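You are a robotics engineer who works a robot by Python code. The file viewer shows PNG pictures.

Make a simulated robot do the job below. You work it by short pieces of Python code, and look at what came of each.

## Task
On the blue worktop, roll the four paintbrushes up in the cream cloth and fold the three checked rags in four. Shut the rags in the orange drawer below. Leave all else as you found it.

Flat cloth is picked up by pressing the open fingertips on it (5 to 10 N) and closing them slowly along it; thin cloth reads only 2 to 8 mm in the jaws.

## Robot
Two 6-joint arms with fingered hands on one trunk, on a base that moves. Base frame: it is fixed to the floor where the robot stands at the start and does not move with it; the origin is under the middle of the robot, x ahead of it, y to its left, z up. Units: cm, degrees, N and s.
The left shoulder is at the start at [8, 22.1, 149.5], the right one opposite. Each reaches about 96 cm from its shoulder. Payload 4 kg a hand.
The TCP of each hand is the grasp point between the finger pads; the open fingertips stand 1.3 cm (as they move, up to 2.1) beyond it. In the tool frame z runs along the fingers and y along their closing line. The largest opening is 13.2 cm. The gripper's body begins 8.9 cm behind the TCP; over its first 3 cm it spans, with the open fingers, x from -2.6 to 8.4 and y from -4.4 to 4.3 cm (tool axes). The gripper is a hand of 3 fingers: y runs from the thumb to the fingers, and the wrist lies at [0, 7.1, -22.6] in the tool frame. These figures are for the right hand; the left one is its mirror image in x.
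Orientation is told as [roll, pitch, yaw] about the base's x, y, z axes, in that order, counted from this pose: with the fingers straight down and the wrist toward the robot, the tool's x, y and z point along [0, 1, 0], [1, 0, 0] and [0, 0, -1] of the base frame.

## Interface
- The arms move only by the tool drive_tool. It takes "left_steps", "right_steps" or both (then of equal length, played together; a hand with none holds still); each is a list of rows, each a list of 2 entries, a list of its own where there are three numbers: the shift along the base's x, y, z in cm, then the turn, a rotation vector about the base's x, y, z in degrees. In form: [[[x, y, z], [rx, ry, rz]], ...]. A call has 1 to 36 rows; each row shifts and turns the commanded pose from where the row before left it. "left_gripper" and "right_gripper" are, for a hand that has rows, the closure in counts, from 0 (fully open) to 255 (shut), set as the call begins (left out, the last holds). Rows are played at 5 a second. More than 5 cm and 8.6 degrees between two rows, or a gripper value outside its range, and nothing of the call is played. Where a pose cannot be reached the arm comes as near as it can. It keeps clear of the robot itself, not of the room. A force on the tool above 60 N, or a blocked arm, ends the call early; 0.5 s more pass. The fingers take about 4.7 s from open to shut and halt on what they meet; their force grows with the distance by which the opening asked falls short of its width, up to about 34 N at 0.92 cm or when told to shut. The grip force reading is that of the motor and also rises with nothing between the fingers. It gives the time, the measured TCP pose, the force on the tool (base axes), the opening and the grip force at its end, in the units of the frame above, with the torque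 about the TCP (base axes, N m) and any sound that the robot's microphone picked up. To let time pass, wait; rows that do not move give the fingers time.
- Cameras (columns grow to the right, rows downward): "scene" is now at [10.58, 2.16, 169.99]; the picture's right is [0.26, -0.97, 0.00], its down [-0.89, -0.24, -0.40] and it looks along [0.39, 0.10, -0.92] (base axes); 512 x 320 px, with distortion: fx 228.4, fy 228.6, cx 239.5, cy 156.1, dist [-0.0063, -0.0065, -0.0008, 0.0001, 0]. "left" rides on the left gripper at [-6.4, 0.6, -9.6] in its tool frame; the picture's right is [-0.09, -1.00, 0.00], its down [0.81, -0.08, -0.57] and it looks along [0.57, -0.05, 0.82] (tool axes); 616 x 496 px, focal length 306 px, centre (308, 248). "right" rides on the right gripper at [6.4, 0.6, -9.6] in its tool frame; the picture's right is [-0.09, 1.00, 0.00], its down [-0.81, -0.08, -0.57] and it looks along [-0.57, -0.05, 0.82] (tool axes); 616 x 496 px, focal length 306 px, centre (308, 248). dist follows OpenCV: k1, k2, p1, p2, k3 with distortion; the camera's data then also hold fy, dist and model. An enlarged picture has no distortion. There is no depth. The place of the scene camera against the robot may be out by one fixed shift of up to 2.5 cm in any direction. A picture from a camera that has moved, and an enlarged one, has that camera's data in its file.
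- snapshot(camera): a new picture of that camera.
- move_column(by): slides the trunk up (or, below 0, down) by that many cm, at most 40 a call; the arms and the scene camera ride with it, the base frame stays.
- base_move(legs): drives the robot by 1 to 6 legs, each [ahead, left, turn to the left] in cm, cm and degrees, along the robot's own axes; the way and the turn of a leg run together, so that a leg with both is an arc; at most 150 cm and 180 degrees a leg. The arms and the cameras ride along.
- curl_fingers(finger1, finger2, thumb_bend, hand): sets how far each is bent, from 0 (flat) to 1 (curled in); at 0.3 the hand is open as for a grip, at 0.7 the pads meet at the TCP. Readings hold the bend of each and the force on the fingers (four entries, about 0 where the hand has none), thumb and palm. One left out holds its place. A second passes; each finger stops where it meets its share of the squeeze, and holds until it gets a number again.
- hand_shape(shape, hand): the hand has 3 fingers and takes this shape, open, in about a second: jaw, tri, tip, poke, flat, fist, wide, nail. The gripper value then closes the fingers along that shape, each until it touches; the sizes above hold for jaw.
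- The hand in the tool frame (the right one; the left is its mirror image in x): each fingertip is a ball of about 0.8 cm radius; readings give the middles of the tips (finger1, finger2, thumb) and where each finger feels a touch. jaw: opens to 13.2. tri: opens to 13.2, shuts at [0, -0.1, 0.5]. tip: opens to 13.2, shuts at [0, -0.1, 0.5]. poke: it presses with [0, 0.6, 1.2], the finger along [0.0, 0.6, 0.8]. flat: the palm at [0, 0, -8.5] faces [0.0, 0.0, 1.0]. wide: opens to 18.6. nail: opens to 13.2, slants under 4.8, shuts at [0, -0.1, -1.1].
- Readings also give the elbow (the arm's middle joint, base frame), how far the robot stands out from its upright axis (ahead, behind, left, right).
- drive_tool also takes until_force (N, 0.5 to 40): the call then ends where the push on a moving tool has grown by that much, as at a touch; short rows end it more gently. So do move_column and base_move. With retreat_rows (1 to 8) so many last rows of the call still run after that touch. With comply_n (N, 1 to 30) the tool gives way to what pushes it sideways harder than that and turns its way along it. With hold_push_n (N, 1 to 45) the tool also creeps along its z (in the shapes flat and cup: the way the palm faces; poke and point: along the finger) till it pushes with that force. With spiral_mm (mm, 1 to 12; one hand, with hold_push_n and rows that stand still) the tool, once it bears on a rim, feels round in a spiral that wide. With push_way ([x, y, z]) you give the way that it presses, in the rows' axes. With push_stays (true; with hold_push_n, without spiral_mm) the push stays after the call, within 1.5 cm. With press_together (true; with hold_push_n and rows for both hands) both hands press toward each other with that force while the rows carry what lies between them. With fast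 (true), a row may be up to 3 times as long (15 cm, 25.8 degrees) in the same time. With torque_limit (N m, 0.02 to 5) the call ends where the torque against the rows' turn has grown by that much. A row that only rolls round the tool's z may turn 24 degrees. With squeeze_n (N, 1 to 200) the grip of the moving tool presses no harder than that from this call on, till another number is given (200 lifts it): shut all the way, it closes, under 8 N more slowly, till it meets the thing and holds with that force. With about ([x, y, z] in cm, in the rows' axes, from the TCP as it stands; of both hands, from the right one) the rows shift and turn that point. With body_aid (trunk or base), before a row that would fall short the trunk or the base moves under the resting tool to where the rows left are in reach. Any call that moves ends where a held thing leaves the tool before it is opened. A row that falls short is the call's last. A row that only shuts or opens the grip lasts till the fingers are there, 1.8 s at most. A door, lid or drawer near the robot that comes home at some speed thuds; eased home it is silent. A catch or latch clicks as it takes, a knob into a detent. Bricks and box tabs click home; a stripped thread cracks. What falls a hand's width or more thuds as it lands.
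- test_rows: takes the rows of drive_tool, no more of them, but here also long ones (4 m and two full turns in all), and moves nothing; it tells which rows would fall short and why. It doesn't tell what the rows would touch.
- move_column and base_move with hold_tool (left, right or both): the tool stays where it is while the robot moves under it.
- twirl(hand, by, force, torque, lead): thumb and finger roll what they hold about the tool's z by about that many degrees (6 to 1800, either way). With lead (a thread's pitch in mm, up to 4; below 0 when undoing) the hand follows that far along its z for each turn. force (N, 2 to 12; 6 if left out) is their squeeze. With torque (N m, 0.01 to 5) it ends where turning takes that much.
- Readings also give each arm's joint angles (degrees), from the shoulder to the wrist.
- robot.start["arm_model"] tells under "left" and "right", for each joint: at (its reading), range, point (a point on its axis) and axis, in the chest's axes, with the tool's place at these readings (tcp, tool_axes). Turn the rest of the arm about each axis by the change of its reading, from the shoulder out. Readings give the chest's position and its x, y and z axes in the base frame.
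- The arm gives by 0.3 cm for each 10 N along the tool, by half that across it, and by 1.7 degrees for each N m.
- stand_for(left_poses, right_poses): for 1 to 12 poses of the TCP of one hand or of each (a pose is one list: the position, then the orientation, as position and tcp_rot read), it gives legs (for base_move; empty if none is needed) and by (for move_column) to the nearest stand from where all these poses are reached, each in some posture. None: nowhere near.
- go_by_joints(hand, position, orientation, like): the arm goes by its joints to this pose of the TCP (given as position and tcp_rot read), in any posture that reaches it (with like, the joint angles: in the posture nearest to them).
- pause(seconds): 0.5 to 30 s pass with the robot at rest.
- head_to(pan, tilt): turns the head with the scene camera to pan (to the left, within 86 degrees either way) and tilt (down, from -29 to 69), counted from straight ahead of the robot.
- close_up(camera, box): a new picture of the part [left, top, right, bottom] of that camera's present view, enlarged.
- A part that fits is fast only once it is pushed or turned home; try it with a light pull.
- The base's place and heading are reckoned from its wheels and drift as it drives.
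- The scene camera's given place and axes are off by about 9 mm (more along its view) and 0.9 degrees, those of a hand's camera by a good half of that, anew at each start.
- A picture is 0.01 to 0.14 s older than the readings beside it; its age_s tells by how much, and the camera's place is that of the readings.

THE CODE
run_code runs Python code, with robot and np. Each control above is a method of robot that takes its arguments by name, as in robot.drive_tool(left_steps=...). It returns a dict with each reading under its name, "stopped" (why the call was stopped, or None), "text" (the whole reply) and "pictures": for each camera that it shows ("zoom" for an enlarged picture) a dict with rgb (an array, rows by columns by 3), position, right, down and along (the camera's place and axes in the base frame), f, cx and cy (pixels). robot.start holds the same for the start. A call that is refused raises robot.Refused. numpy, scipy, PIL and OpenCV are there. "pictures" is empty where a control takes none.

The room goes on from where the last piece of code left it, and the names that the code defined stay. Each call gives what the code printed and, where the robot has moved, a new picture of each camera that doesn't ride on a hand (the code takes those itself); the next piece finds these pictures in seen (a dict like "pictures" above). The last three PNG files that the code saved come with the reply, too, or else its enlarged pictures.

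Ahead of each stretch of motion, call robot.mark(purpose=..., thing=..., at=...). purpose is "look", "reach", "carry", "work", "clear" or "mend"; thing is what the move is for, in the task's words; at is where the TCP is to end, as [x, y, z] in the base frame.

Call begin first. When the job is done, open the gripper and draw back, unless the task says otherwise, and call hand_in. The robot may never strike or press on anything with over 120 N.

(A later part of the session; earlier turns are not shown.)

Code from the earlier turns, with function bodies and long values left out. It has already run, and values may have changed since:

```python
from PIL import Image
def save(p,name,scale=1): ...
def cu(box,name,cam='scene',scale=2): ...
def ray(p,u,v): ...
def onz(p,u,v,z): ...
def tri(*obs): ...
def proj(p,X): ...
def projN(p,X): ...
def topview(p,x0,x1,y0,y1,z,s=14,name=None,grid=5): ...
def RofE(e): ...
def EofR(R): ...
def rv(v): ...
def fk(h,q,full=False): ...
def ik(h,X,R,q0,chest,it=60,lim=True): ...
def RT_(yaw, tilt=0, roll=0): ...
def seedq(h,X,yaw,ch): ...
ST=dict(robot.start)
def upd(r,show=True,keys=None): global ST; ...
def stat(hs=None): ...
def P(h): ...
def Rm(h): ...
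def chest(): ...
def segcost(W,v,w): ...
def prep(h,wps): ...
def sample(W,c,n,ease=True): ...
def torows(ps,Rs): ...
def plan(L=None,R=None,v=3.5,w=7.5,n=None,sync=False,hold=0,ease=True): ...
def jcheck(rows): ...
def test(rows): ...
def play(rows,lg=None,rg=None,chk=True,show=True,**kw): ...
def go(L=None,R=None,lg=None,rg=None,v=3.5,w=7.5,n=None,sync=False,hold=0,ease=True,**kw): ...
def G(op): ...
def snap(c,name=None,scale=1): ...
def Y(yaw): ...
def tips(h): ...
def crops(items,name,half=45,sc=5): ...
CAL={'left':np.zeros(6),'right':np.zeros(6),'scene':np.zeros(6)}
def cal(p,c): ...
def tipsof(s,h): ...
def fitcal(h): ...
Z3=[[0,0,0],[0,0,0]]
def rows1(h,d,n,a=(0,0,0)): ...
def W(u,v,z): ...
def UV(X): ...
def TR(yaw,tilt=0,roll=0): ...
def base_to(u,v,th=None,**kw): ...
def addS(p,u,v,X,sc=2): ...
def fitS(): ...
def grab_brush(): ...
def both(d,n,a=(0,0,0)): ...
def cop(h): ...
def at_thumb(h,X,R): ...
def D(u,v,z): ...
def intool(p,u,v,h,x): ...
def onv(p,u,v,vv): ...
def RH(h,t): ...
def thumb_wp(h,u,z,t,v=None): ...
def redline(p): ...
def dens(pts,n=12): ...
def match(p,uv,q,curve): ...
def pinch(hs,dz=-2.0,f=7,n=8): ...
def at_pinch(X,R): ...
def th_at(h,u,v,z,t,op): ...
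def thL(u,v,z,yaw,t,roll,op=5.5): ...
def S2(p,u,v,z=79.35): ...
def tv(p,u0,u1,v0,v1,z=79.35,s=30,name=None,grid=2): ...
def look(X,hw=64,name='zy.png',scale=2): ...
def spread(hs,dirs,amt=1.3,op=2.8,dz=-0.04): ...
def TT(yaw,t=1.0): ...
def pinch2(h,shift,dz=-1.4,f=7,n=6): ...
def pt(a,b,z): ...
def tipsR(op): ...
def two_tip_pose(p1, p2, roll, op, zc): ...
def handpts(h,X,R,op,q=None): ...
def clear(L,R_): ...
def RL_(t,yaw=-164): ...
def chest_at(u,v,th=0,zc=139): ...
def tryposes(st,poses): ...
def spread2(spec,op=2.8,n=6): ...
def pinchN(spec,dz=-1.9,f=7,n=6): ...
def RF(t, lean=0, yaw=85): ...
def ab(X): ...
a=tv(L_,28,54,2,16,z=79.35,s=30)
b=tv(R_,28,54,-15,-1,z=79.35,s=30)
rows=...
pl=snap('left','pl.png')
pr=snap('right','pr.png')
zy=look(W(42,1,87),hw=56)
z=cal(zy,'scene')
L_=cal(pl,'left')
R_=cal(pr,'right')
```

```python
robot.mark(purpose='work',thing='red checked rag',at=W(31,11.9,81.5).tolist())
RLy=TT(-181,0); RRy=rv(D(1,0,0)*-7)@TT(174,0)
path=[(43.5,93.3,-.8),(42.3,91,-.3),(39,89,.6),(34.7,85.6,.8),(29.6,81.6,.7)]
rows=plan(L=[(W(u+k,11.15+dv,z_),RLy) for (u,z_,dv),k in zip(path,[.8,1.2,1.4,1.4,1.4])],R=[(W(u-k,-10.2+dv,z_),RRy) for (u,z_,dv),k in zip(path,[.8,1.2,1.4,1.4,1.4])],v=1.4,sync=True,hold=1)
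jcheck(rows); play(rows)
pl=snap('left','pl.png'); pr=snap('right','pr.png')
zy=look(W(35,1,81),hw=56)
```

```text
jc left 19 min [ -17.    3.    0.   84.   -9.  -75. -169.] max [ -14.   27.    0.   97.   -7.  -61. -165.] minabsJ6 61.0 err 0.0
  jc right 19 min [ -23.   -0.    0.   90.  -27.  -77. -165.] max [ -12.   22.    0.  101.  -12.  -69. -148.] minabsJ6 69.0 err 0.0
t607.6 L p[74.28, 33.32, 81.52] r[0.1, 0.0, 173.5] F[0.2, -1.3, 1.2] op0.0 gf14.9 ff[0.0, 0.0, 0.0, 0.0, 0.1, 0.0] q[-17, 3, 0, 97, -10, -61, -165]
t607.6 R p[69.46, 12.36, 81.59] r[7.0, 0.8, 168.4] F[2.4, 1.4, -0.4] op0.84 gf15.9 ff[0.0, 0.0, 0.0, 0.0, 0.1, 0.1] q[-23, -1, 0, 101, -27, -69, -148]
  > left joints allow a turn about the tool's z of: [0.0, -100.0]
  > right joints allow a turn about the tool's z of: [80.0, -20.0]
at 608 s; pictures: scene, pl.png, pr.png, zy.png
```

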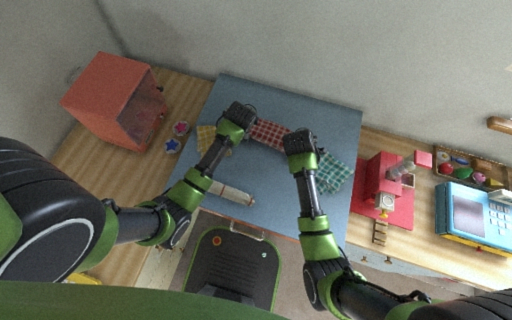

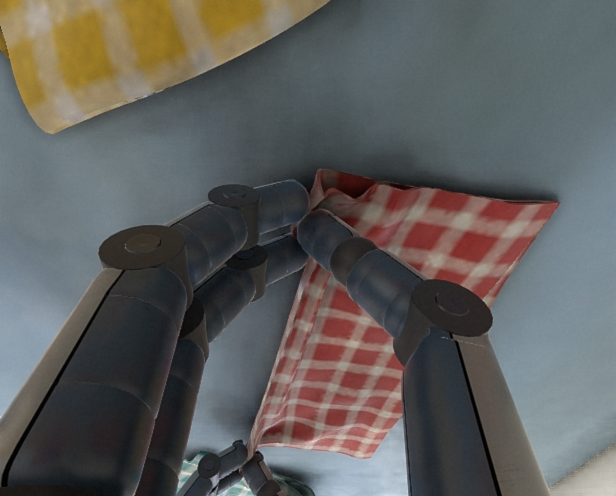

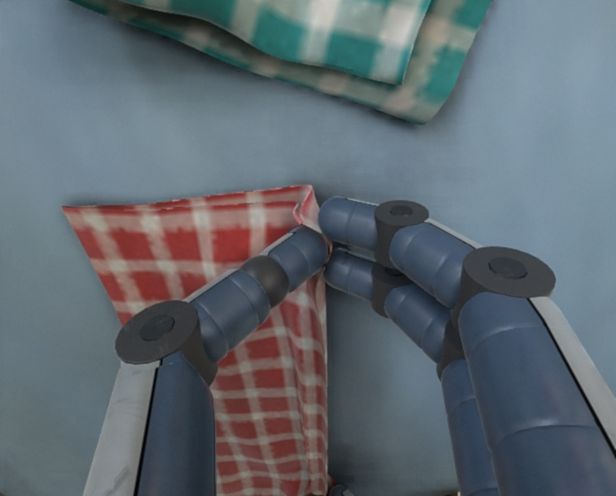

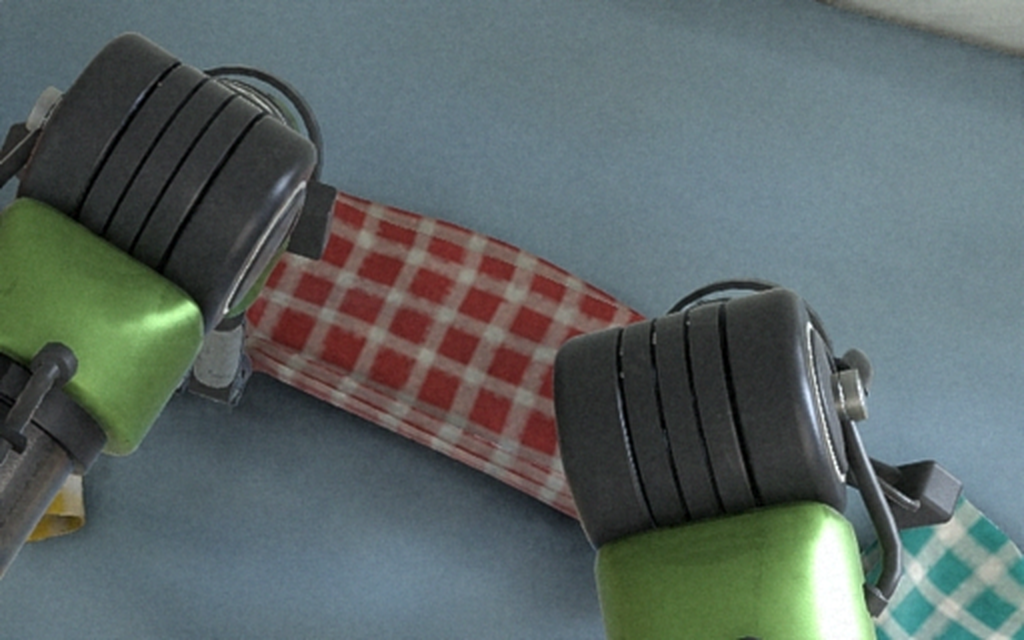

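```python
play({h:[Z3]+rows1(h,D(-2.2,.2,.4),5)[h] for h in ('left','right')},lg=G(2.9),rg=G(2.9),chk=False,show=False)
robot.mark(purpose='reach',thing='red checked rag',at=W(35.8,10,80.7).tolist())
pL=UV(P('left')); pR=UV(P('right'))
rows=plan(L=[(W(pL[0]-.2,pL[1],85),TT(-178,0)),(W(35.8,10.3,85),TT(-98,0))],R=[(W(pR[0]-.2,pR[1],85),TT(174,0)),(W(27,-26,91),TT(162,0))],sync=True,hold=1)
jcheck(rows); play(rows)
pl=snap('left','pl.png'); L_=cal(pl,'left')
zy=look(W(35,1,81),hw=56); z=cal(zy,'scene')
a=tv(L_,24,46,0,18,z=79.5,s=30); b=tv(z,24,46,-16,16,z=79.5,s=30)
Image.fromarray(np.hstack([a,b])).save('t.png')
```

```text
> left joints allow a turn about the tool's z of: [0.0, -100.0]
  > right joints allow a turn about the tool's z of: [80.0, -20.0]
  jc left 15 min [ -24.    0.    0.   74.  -41. -104. -164.] max [-18.  25.   0. 105. -10. -65. -86.] minabsJ6 65.0 err 0.0
  jc right 15 min [ -23.   -5.    0.  108.  -25.  -80. -166.] max [   5.   -4.    0.  122.  -10.  -71. -148.] minabsJ6 71.0 err 0.0
t613.2 L p[78.85, 31.29, 85.02] r[-0.4, -0.2, -103.8] F[0.0, 0.0, 1.3] op2.93 gf0.2 ff[0.1, 0.1, 0.0, 0.0, 0.0, 0.1] q[-23, 24, 0, 75, -40, -105, -86]
t613.2 R p[66.66, -4.02, 90.96] r[-0.2, 0.0, 156.4] F[0.5, 0.2, -0.6] op3.04 gf0.1 ff[0.0, 0.0, 0.0, 0.1, 0.0, 0.0] q[6, -4, 0, 122, -10, -78, -166]
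  > left joints allow a turn about the tool's z of: [80.0, -20.0]
  > right joints allow a turn about the tool's z of: [70.0, 0.0]
at 613 s; pictures: scene, pl.png, zy.png, t.png
```

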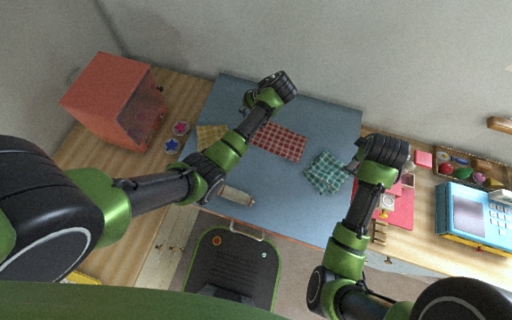

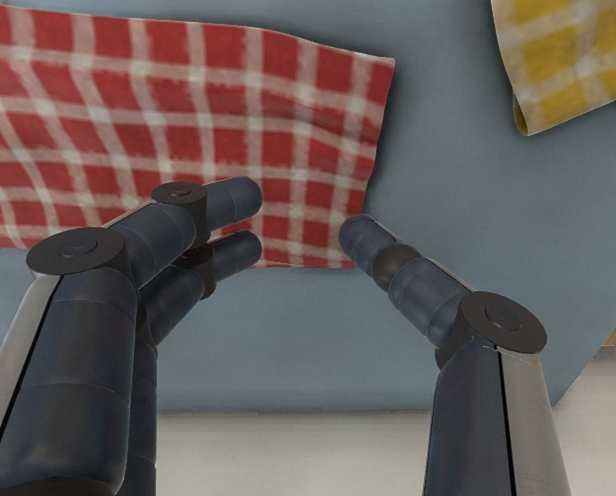

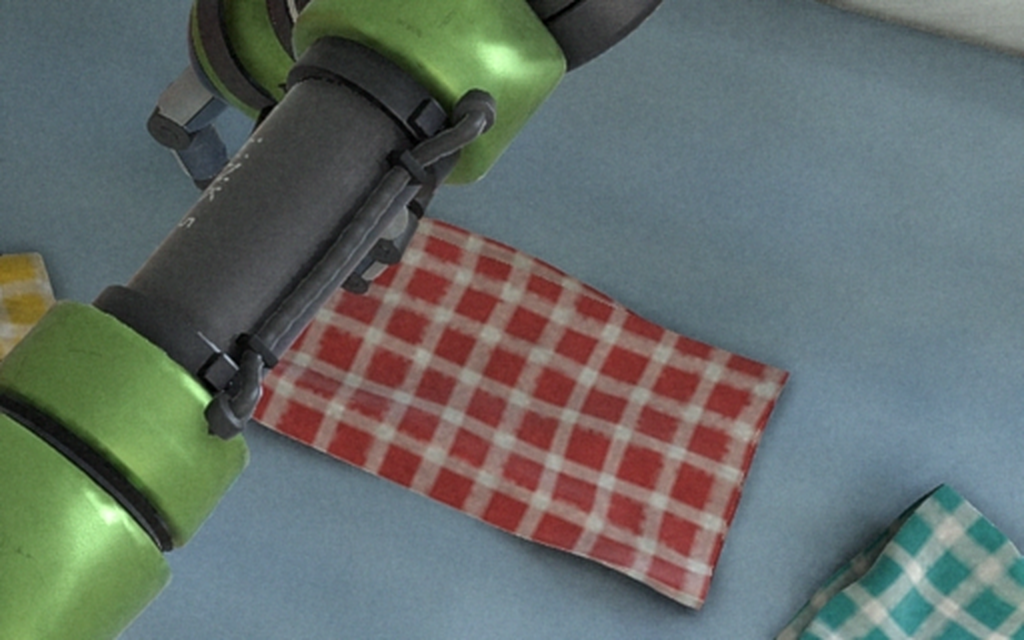

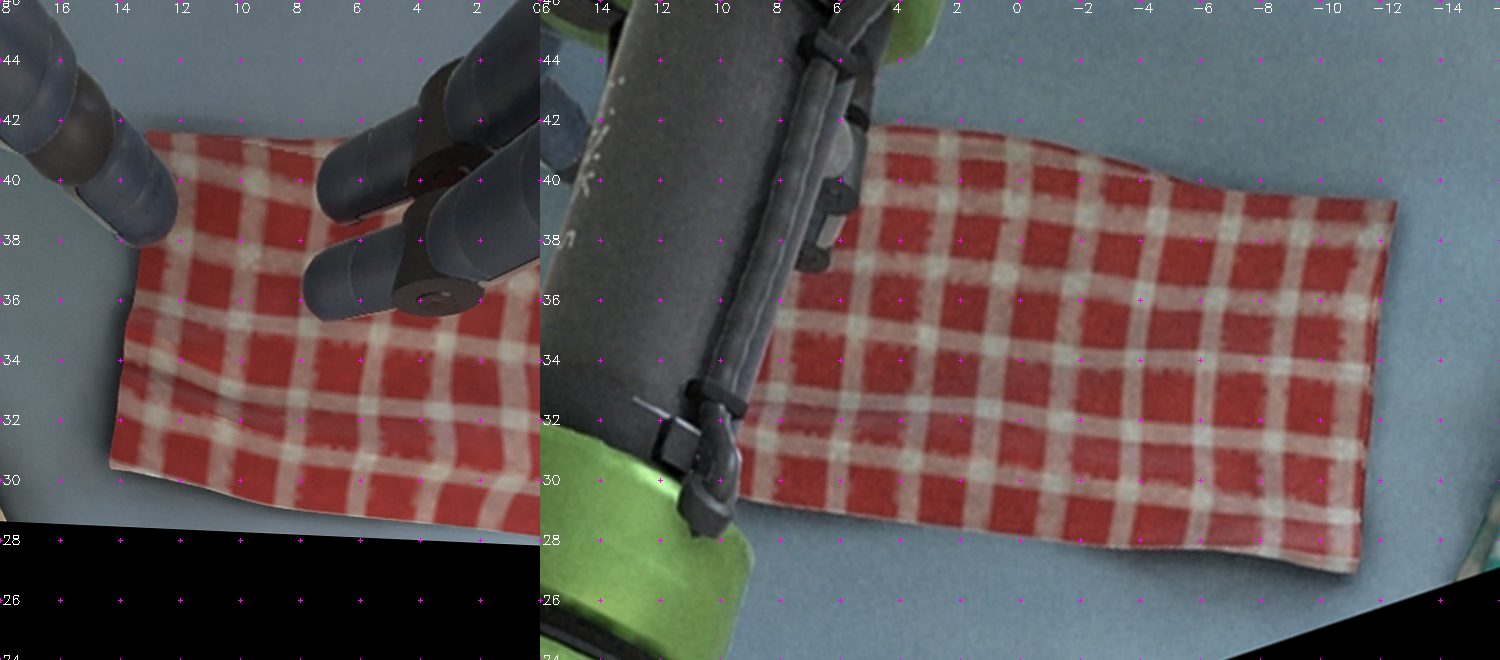

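```python
al=83.5
d=np.array([np.cos(np.radians(al)),np.sin(np.radians(al))]); r_=np.array([d[1],-d[0]]); S0=np.array([33.0,-11.85])
E=np.array([36.2,13.6]); print((E-S0)@d,(E-S0)@r_)
c=E+(0.6-2.95)*d
go(L=[(W(c[0],c[1],81.6),TT(al-180,2.5))],lg=G(4.3),hold=2)
print([UV(t) for t in tips('left')])
pl=snap('left','pl0.png')
pinch2('left',D(*(-d*2.0),0),dz=-1.6,n=8)
pl=snap('left','pl.png')
```

```text
25.64865401102645 0.298408147771854
t614.1 L p[79.23, 32.26, 81.59] r[0.2, -2.1, -102.1] F[0.0, -0.1, 1.6] op4.21 gf0.0 ff[0.0, 0.0, 0.0, 0.0, 0.0, 0.0] q[-21, 24, 0, 70, -38, -100, -83]
  > left joints allow a turn about the tool's z of: [80.0, -30.0]
[array([34.47,  8.44, 81.14]), array([36.84,  8.17, 81.26]), array([36.32, 14.19, 81.  ])]
STOPPED: stopped in row 4 (left hand): the force on the tool changed by as much as was asked; the commanded pose now lies on the row's line, as far along as the tool got
  > left joints allow a turn about the tool's z of: [80.0, -40.0]
  > stopped in row 4 (left hand): the force on the tool changed by as much as was asked; the commanded pose now lies on the row's line, as far along as the tool got
  > left joints allow a turn about the tool's z of: [80.0, -40.0]
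cop (array([-1.34,  1.38,  8.5 ]), array([0.71, 1.85])) [array([34.48,  8.35, 80.12]), array([36.84,  8.19, 80.21]), array([36.31, 14.3 , 80.07])]
t619.2 L p[78.86, 30.3, 80.66] r[0.2, -2.1, -102.1] F[-0.2, 0.3, 7.1] op0.0 gf7.0 ff[0.0, 0.1, 0.0, 0.1, 0.1, 0.0] q[-23, 25, 0, 67, -37, -99, -80]
  > left joints allow a turn about the tool's z of: [90.0, -40.0]
at 619 s; pictures: scene, pl0.png, pl.png
```

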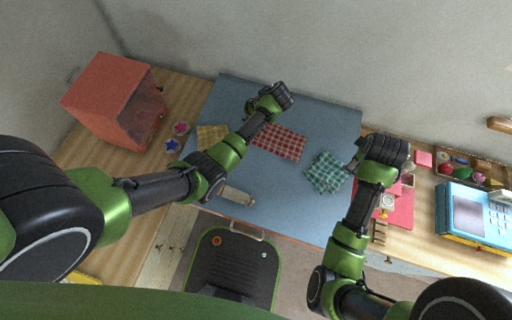

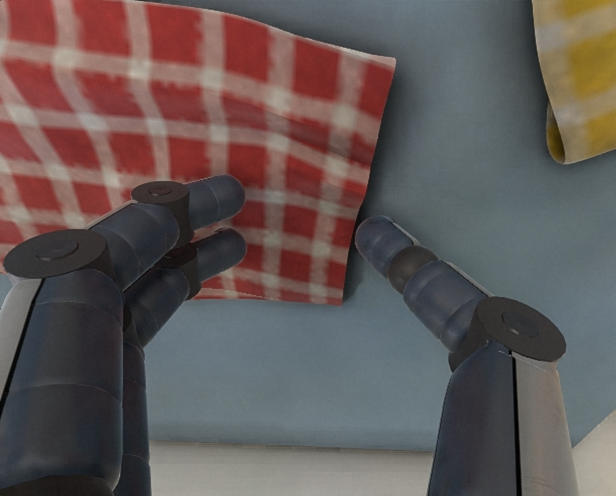

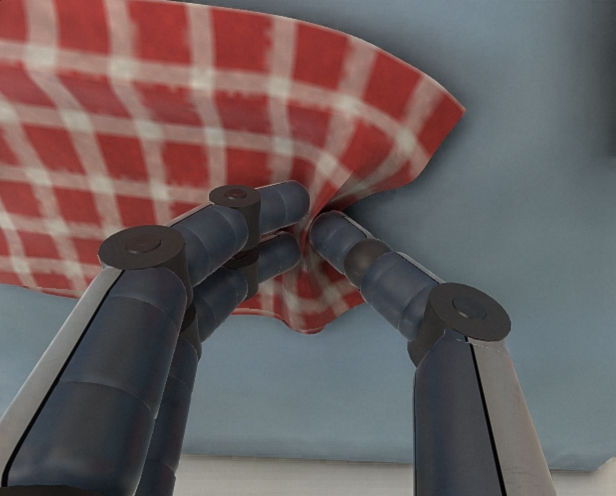

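```python
def ab(X): q=UV(X)[:2]-S0; return np.round([q@d,q@r_],2)
print(ab(P('left'))); b0=ab(P('left'))[1]
def RFl(t,yaw=al-180): return rv(D(*d,0)*t)@TR(yaw)
robot.mark(purpose='work',thing='red checked rag',at=pt(6.8,b0,82.5).tolist())
rows=plan(L=[(pt(20.4,b0,82.2),RFl(0)),(pt(17.5,b0,84.8),RFl(-2)),(pt(13.8,b0,86.3),RFl(-4))],v=1.4,hold=1)
jcheck(rows); play(rows,lg=255,squeeze_n=20)
pl=snap('left','pl.png'); pr=snap('right','pr.png')
```

```text
[21.3  0.4]
  jc left 10 min [ -32.   25.    0.   66.  -40. -108.  -80.] max [ -24.   27.    0.   72.  -38. -100.  -76.] minabsJ6 100.0 err 0.0
t621.6 L p[77.29, 23.02, 86.07] r[3.6, -0.3, -102.0] F[0.1, 0.7, 0.6] op0.0 gf20.0 ff[0.1, 0.0, 0.0, 0.0, 0.0, 0.0] q[-32, 27, 0, 72, -40, -108, -76]
  > left joints allow a turn about the tool's z of: [100.0, -10.0]
at 622 s; pictures: scene, pl.png, pr.png
```

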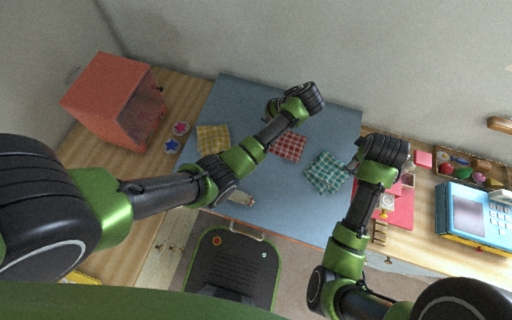

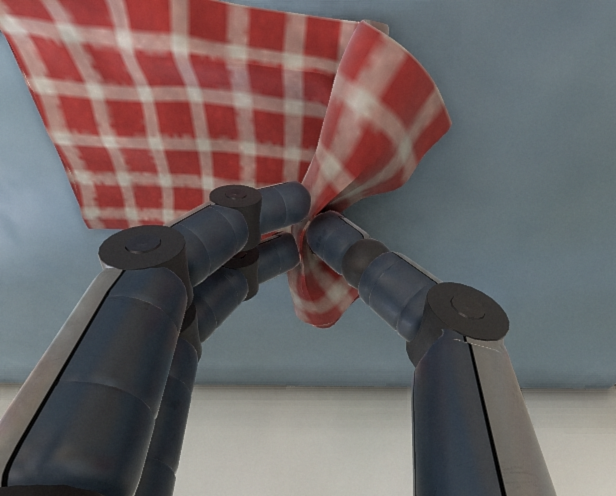

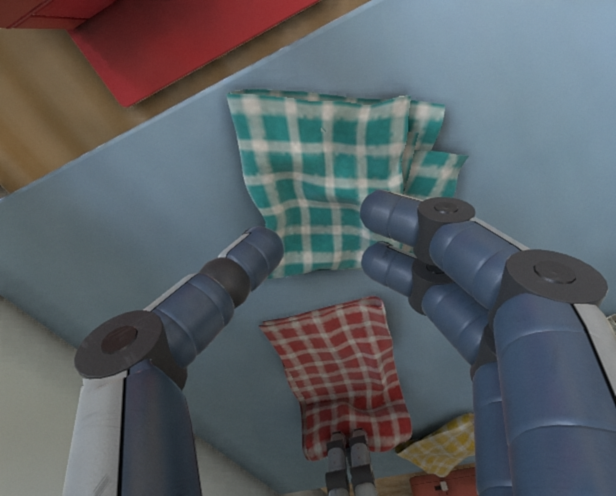

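```python
rows=plan(L=[(pt(10.2,b0,85.3),RFl(-4)),(pt(7.6,b0,83.1),RFl(-2))],v=1.3,hold=1)
jcheck(rows); play(rows)
pl=snap('left','pl.png'); L_=cal(pl,'left')
a=tv(L_,24,46,-14,10,z=80,s=30,name='t.png')
```

```text
jc left 9 min [ -37.   27.    0.   56.  -40. -108.  -75.] max [ -32.   34.    0.   71.  -37. -105.  -66.] minabsJ6 105.0 err 0.0
t624.4 L p[75.94, 16.91, 83.19] r[2.5, 0.1, -102.0] F[0.2, -0.1, 1.0] op0.0 gf20.0 ff[0.0, 0.0, 0.0, 0.0, 0.0, 0.1] q[-38, 33, 0, 57, -37, -106, -66]
  > left joints allow a turn about the tool's z of: [100.0, -20.0]
at 624 s; pictures: scene, pl.png, t.png
```

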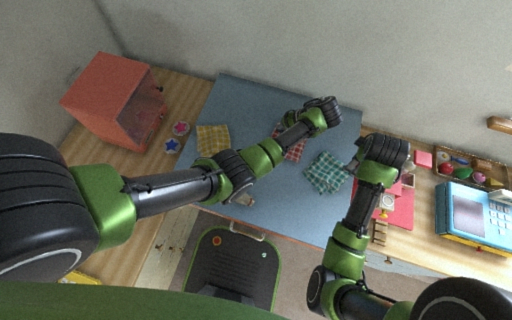

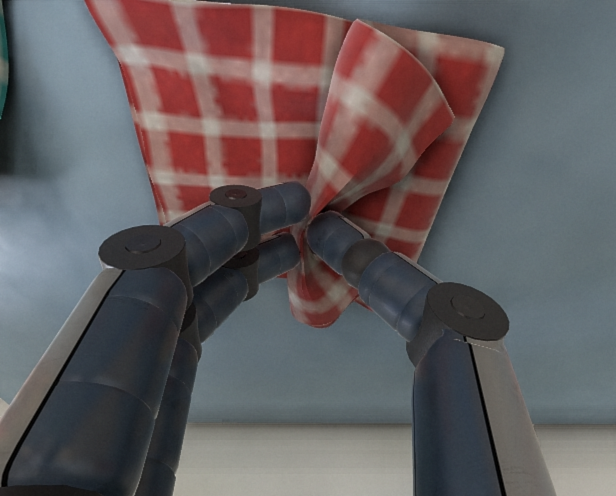

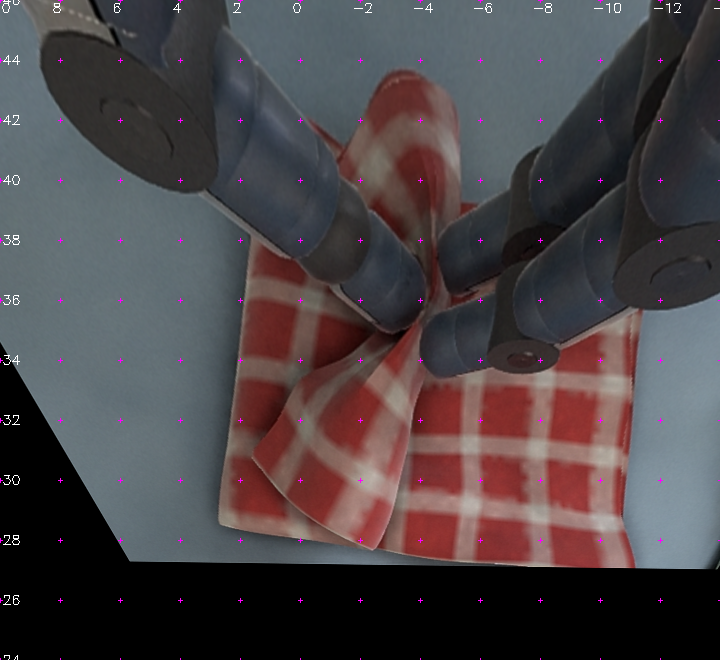

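```python
stat()
print(ab(P('left')),UV(P('left')))
s=snap('scene','s.png',2)
z=look(W(33,-3,80),56,'zy.png')
tv(cal(z,'scene') if 'scene' in CAL else z,22,44,-16,10,z=79.5,s=36,name='tv.png')
print(CAL.keys())
```

```text
t624.4 L p[75.94, 16.91, 83.19] r[2.5, 0.1, -102.0] F[0.2, -0.1, 1.0] op0.0 gf20.0 ff[0.0, 0.0, 0.0, 0.0, 0.0, 0.1] q[-38, 33, 0, 57, -37, -106, -66]
t624.4 R p[66.72, -4.02, 90.97] r[-0.1, 0.0, 156.4] F[0.5, -0.4, -0.3] op3.04 gf0.1 ff[0.1, 0.1, 0.1, 0.0, 0.0, 0.1] q[6, -4, 0, 122, -10, -78, -166]
[7.6  0.34] [34.2  -4.34 83.19]
dict_keys(['left', 'right', 'scene'])
at 624 s; pictures: s.png, zy.png, tv.png
```

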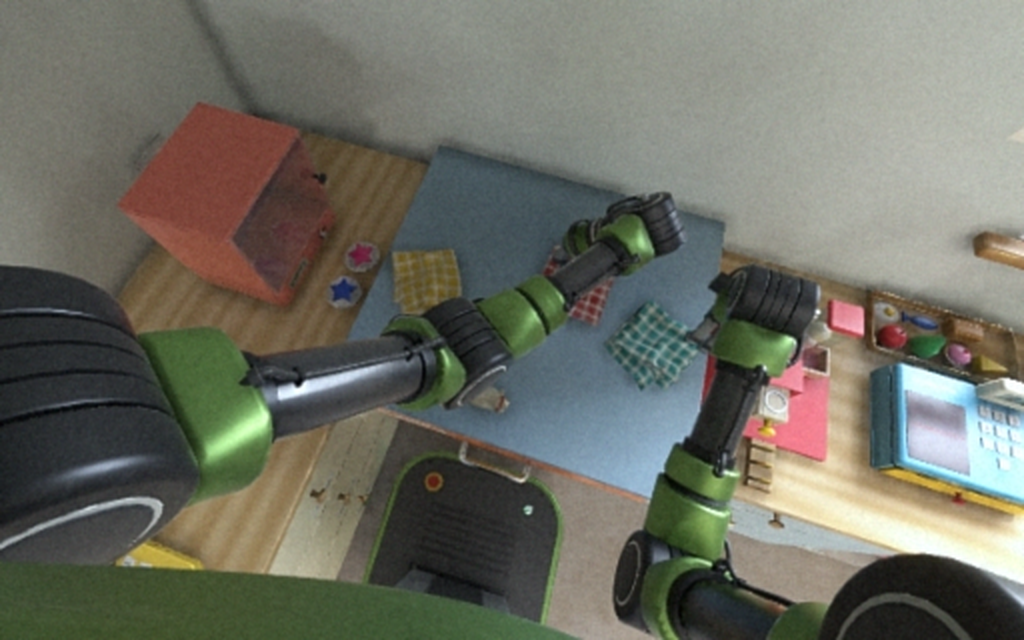

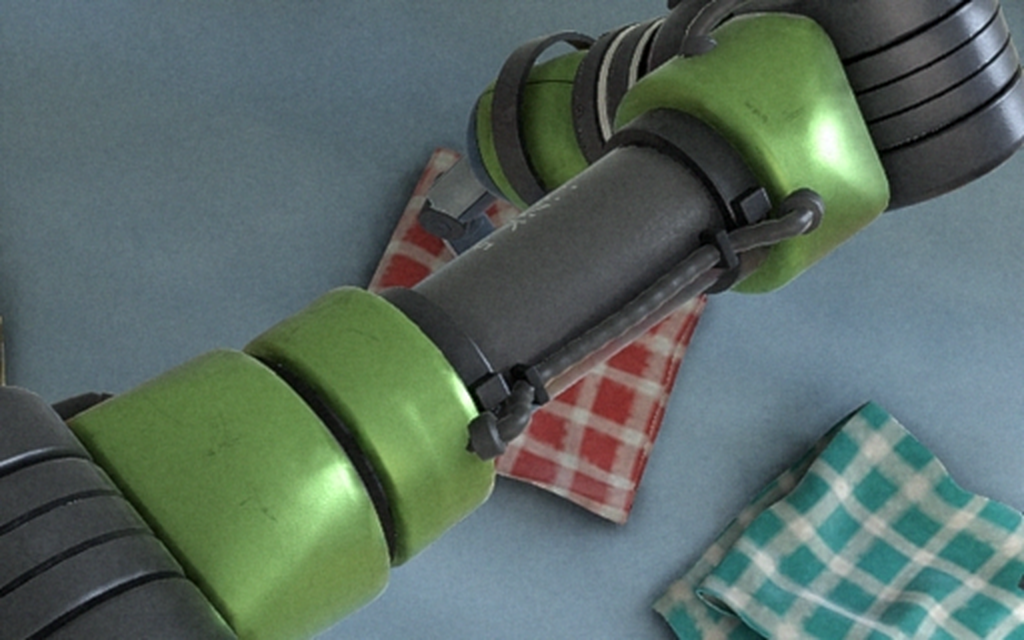

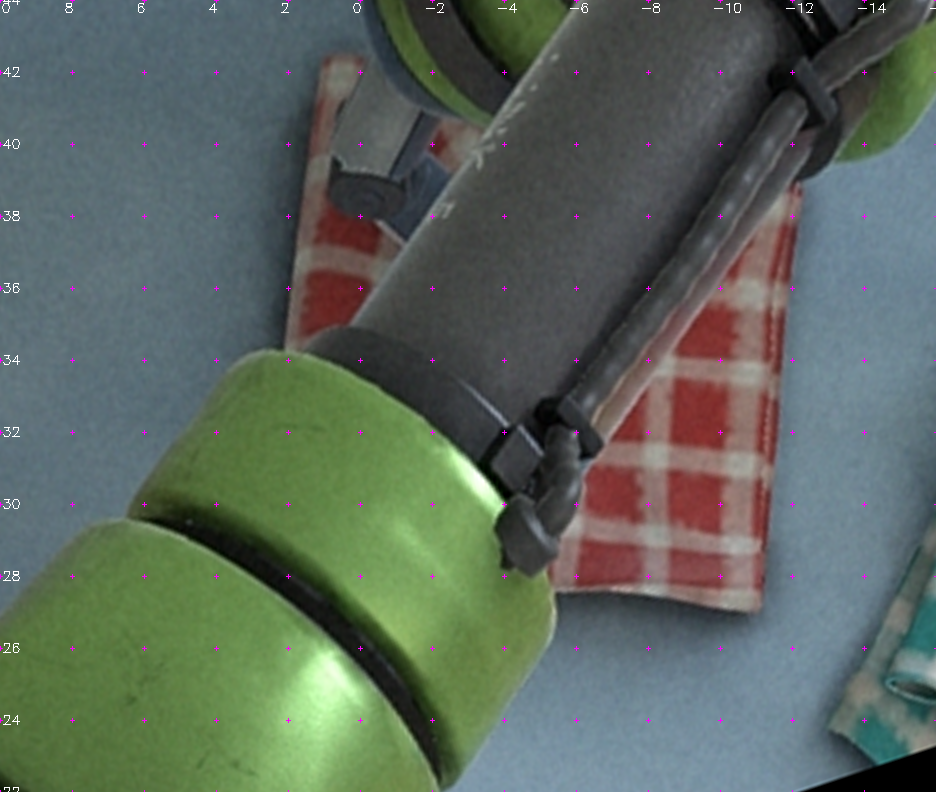

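```python
robot.mark(purpose='work',thing='red checked rag',at=pt(5.9,.4,82.8).tolist())
go(L=[(pt(5.9,.4,82.8),RFl(-2))],v=1.0)
z=look(W(33,-3,80),56,'zy.png')
tv(cal(z,'scene'),22,44,-16,10,z=79.5,s=36,name='tv.png')
pl=snap('left','l.png'); pr=snap('right','r.png')
```

```text
t625.4 L p[75.64, 15.28, 82.73] r[2.0, -0.1, -102.0] F[0.1, 0.2, 1.1] op0.0 gf20.4 ff[0.1, 0.0, 0.1, 0.0, 0.0, 0.0] q[-39, 35, 0, 52, -36, -105, -64]
  > left joints allow a turn about the tool's z of: [100.0, -240.0]
at 625 s; pictures: scene, tv.png, l.png, r.png
```

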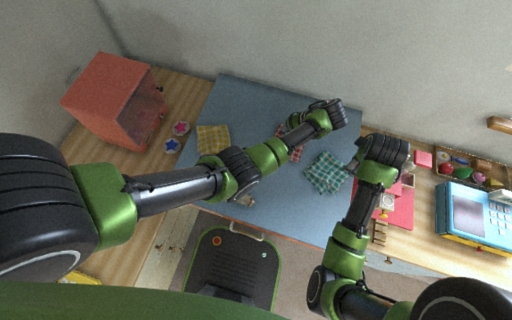

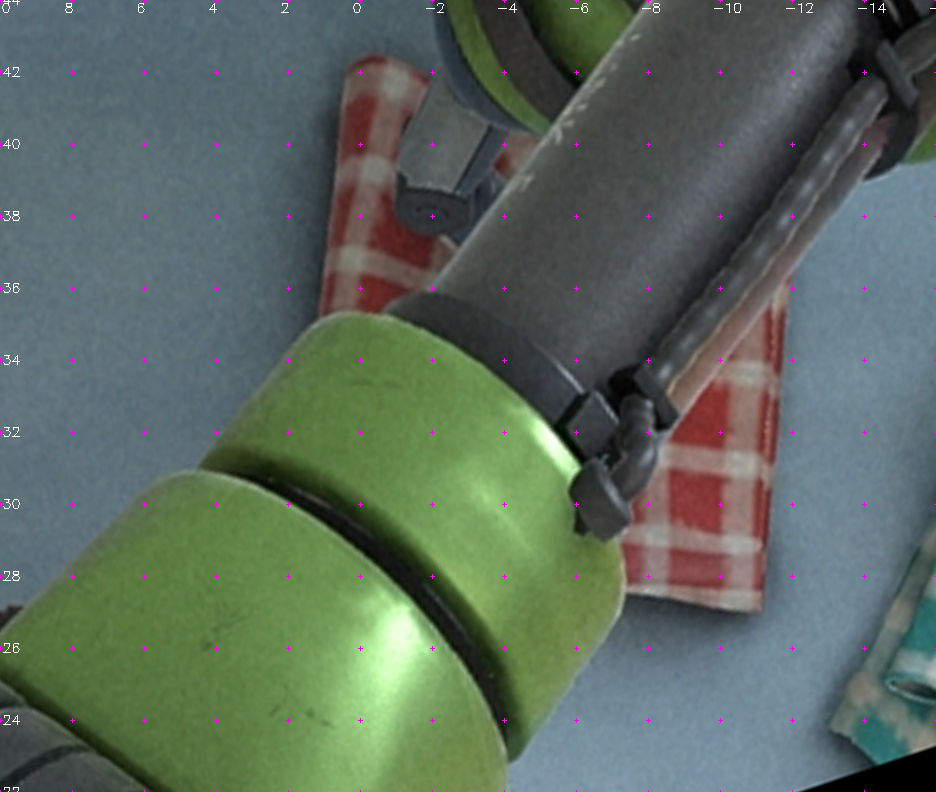

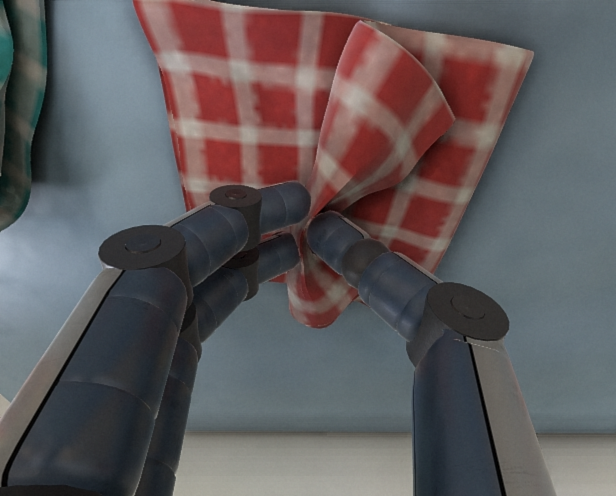

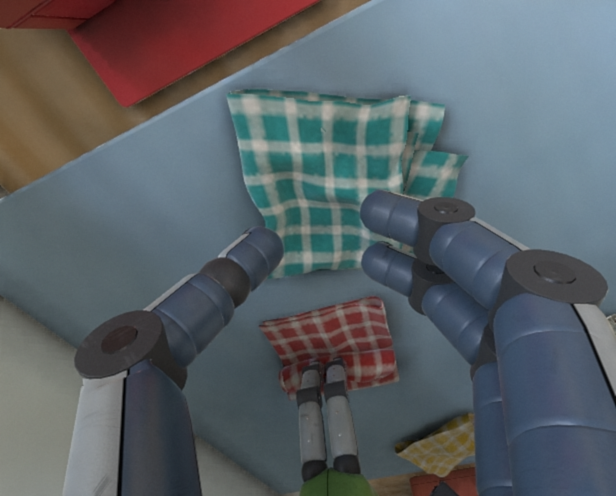

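```python
robot.mark(purpose='clear',thing='red checked rag',at=pt(8.5,.4,87).tolist())
rows={'left':rows1('left',pt(5.3,.4,82.2)-P('left'),2)['left']+rows1('left',pt(2.4,.4,82.2)-pt(5.3,.4,82.2),6)['left']}
play(rows,lg=G(2.8))
go(L=[(pt(2.0,.4,85.5),RFl(0)),(pt(9,.4,87.0),RFl(0))],v=2.2)
pl=snap('left','l.png'); pr=snap('right','r.png')
z=look(W(33,-3,80),56,'zy.png')
```

```text
t627.5 L p[74.91, 11.79, 82.17] r[2.0, -0.1, -102.0] F[0.3, 0.3, 1.3] op2.94 gf0.0 ff[0.0, 0.1, 0.1, 0.0, 0.1, 0.0] q[-42, 40, 0, 43, -35, -103, -58]
  > left joints allow a turn about the tool's z of: [110.0, -30.0]
t629.3 L p[76.32, 18.34, 87.04] r[0.0, 0.1, -102.0] F[0.3, -0.2, 1.0] op2.94 gf0.1 ff[0.1, 0.0, 0.0, 0.0, 0.0, 0.1] q[-36, 33, 0, 64, -38, -112, -73]
  > left joints allow a turn about the tool's z of: [100.0, 0.0]
at 629 s; pictures: scene, l.png, r.png, zy.png
```

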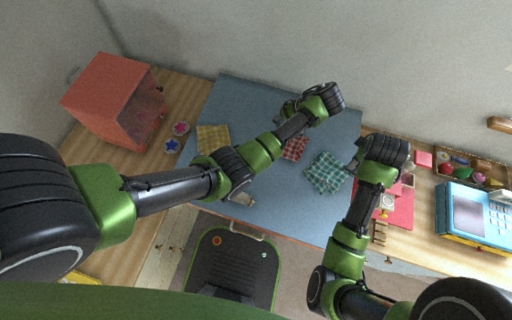

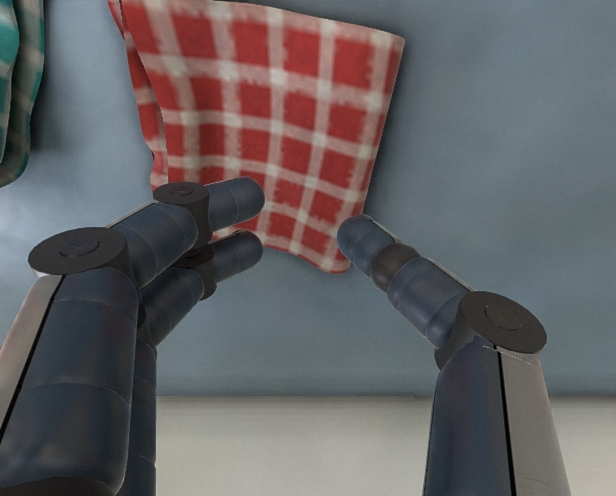

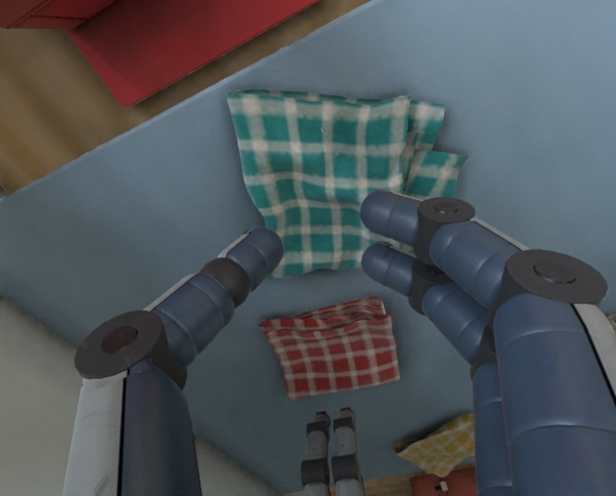

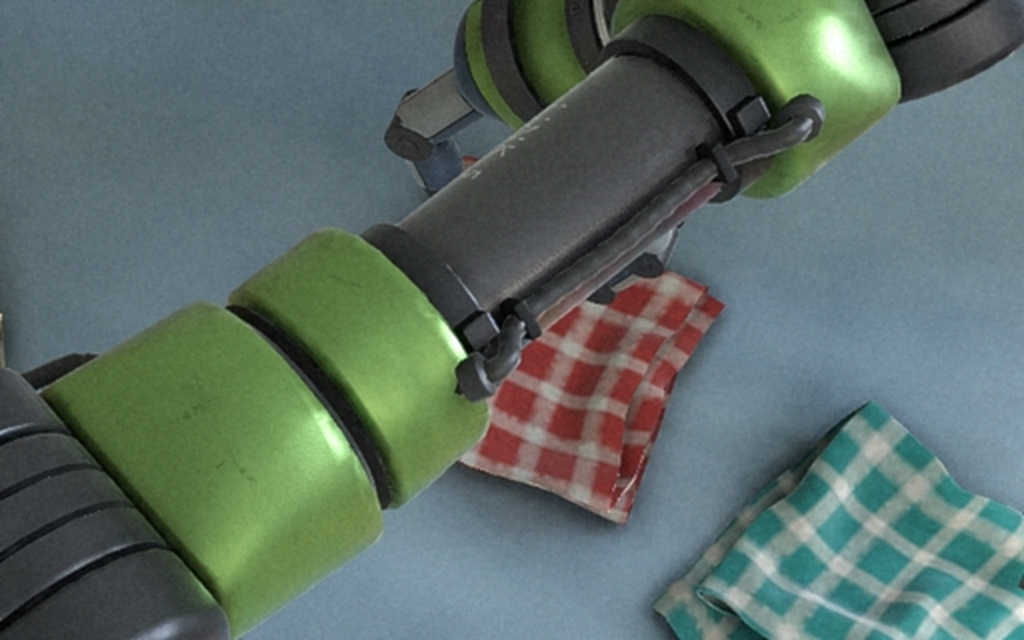

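```python
z1=cu([240,270,420,415],'a.png','right',1.5)
z2=cu([200,60,490,295],'b.png','right',1.5)
a=tv(cal(pl,'left'),24,44,-16,6,z=79.6,s=30)
b=tv(cal(z1,'right'),24,44,-16,6,z=79.6,s=30)
Image.fromarray(np.hstack([a,b])).save('tv.png')
```

```text
at 629 s; pictures: a.png, b.png, tv.png
```

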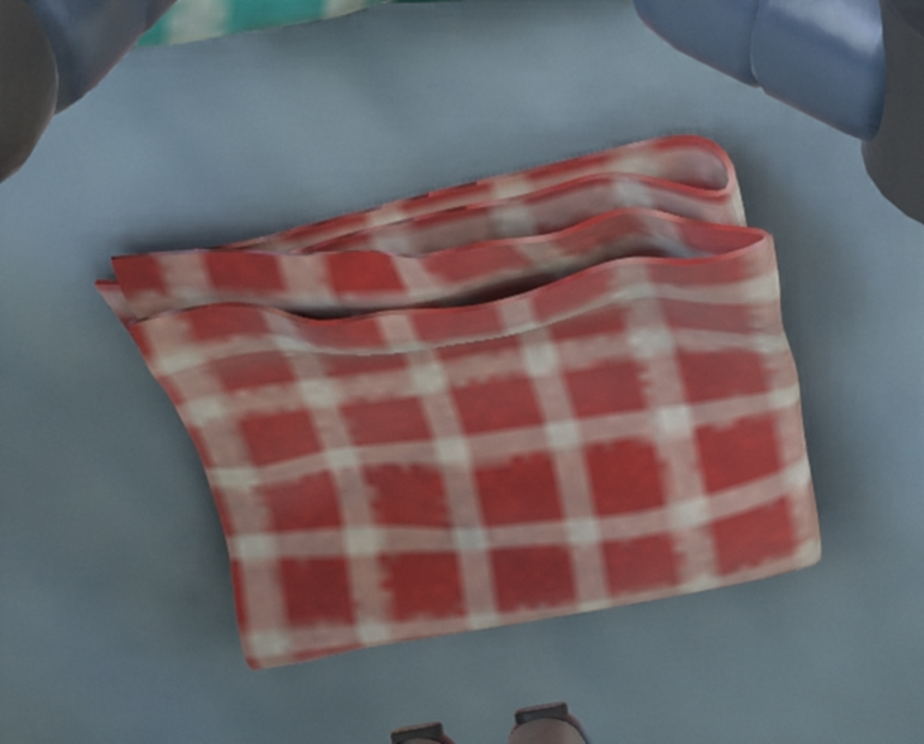

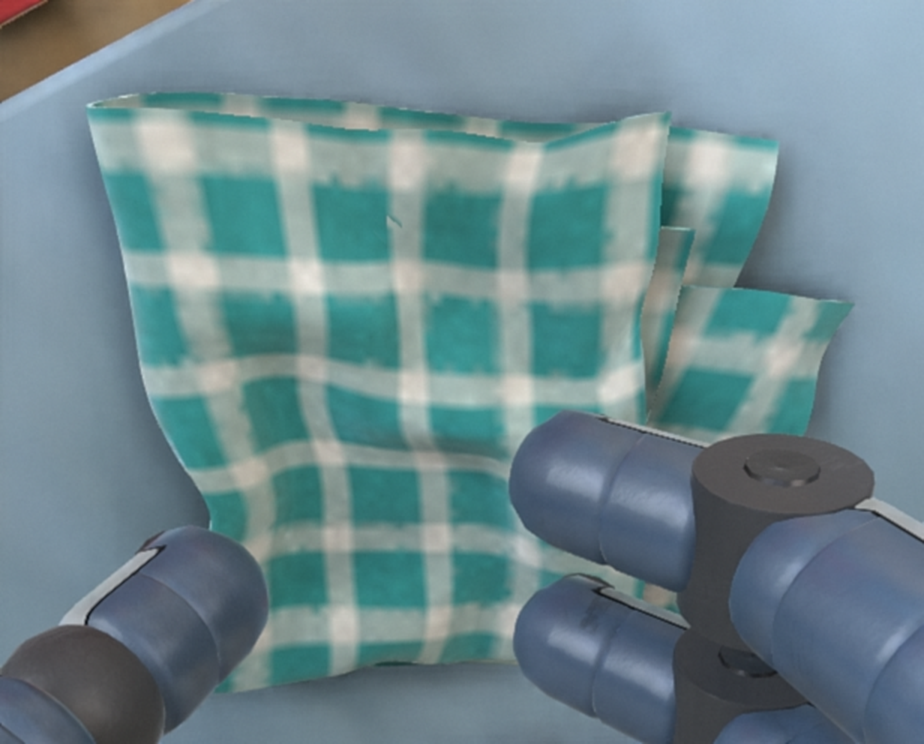

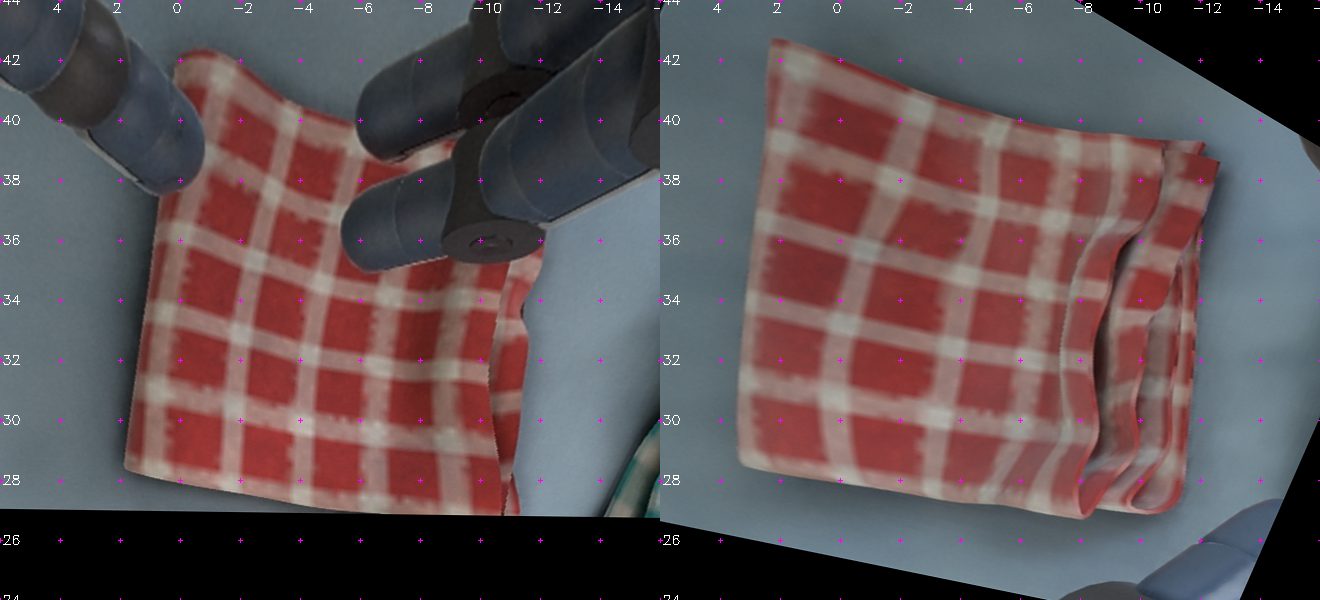

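```python
zy=look(W(25,23,80),32,'a.png',1)
zh=look(W(-3,0,74),40,'b.png',1)
print(zy['rgb'].shape)
zr=cu([380,400,500,496],'c.png','right',1.3)
print(UV([*ST['robot x, y, heading'][:2],0]),ST['chest position'],ST['trunk travel left (down, up)'],ST['stands out'])
print(UV(zh['position']),UV(cal(zh,'scene')['position']))
```

```text
(320, 512, 3)
[-22.1   -0.76   0.  ] [20.59, 25.91, 138.99] [-64.3, 19.7] [61.0, 29.0, 32.0, 36.0]
[-11.67   1.7  159.49] [-11.24   1.97 160.87]
at 629 s; pictures: a.png, b.png, c.png
```

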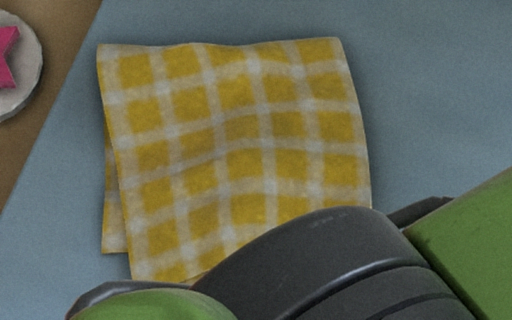

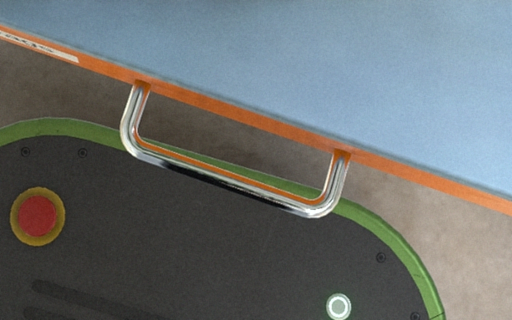

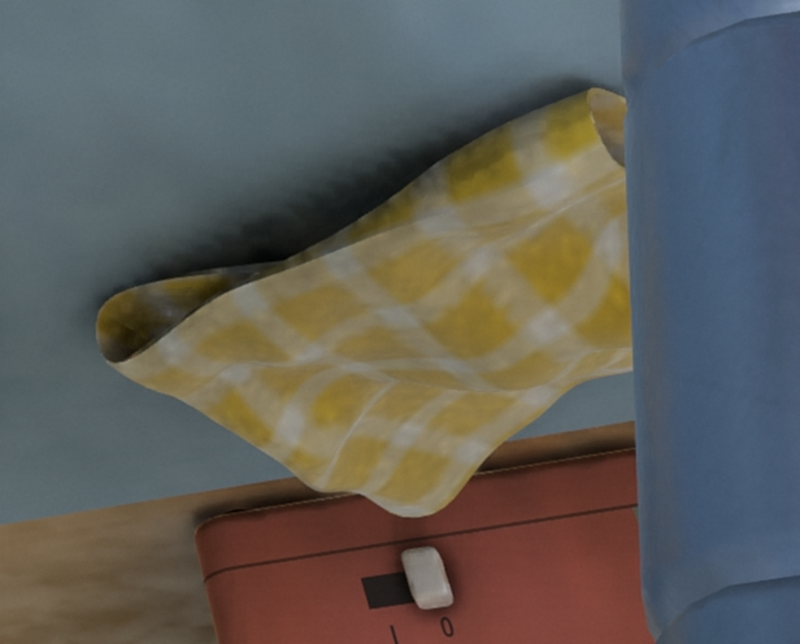

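```python
print(ab(W(34.8,.97,80)))
for y in (-170,-180):
    tryposes((-22.1,-.8,3,139),[('left',(1,-9,93.5),y),('left',(15,-9,81.7),y),('left',(28,-4,94.5),y+20)])
robot.mark(purpose='reach',thing='red checked rag',at=pt(11.85,.35,80.7).tolist())
go(L=[(pt(11.85,.35,84),TT(-96.5,5)),(pt(11.85,.35,82.5),TT(-96.5,5))],lg=G(2.7),v=2.0)
pl=snap('left','l.png'); print([ab(t) for t in tips('left')],[UV(t) for t in tips('left')])
pr=cu([240,270,420,415],'a.png','right',1.2)
```

```text
[12.94  0.34]
   l (1, -9, 93.5) -170 [ -76.   -3.    0.  124.  -43. -110. -116.] 0.0
   l (15, -9, 81.7) -170 [ -57.    2.    0.   99.  -35.  -82. -117.] 0.0
   l (28, -4, 94.5) -150 [ -41.   18.    0.  100.  -37.  -98. -124.] 0.0
   l (1, -9, 93.5) -180 [ -76.   -5.    0.  126.  -39. -104. -123.] 0.0
   l (15, -9, 81.7) -180 [ -56.    0.    0.  100.  -32.  -76. -126.] 0.0
   l (28, -4, 94.5) -160 [ -40.   16.    0.  102.  -33.  -93. -132.] 0.0
t630.6 L p[76.84, 21.02, 82.56] r[-0.2, -5.0, -102.1] F[0.1, 0.1, 1.3] op2.69 gf0.1 ff[0.0, 0.0, 0.1, 0.1, 0.0, 0.0] q[-32, 30, 0, 63, -33, -104, -73]
  > left joints allow a turn about the tool's z of: [100.0, -20.0]
[array([ 9.68, -0.77]), array([9.62, 1.56]), array([14.03,  0.36])] [array([33.33, -2.14, 82.29]), array([35.64, -2.46, 82.19]), array([34.95,  2.05, 81.99])]
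at 631 s; pictures: scene, l.png, a.png
```

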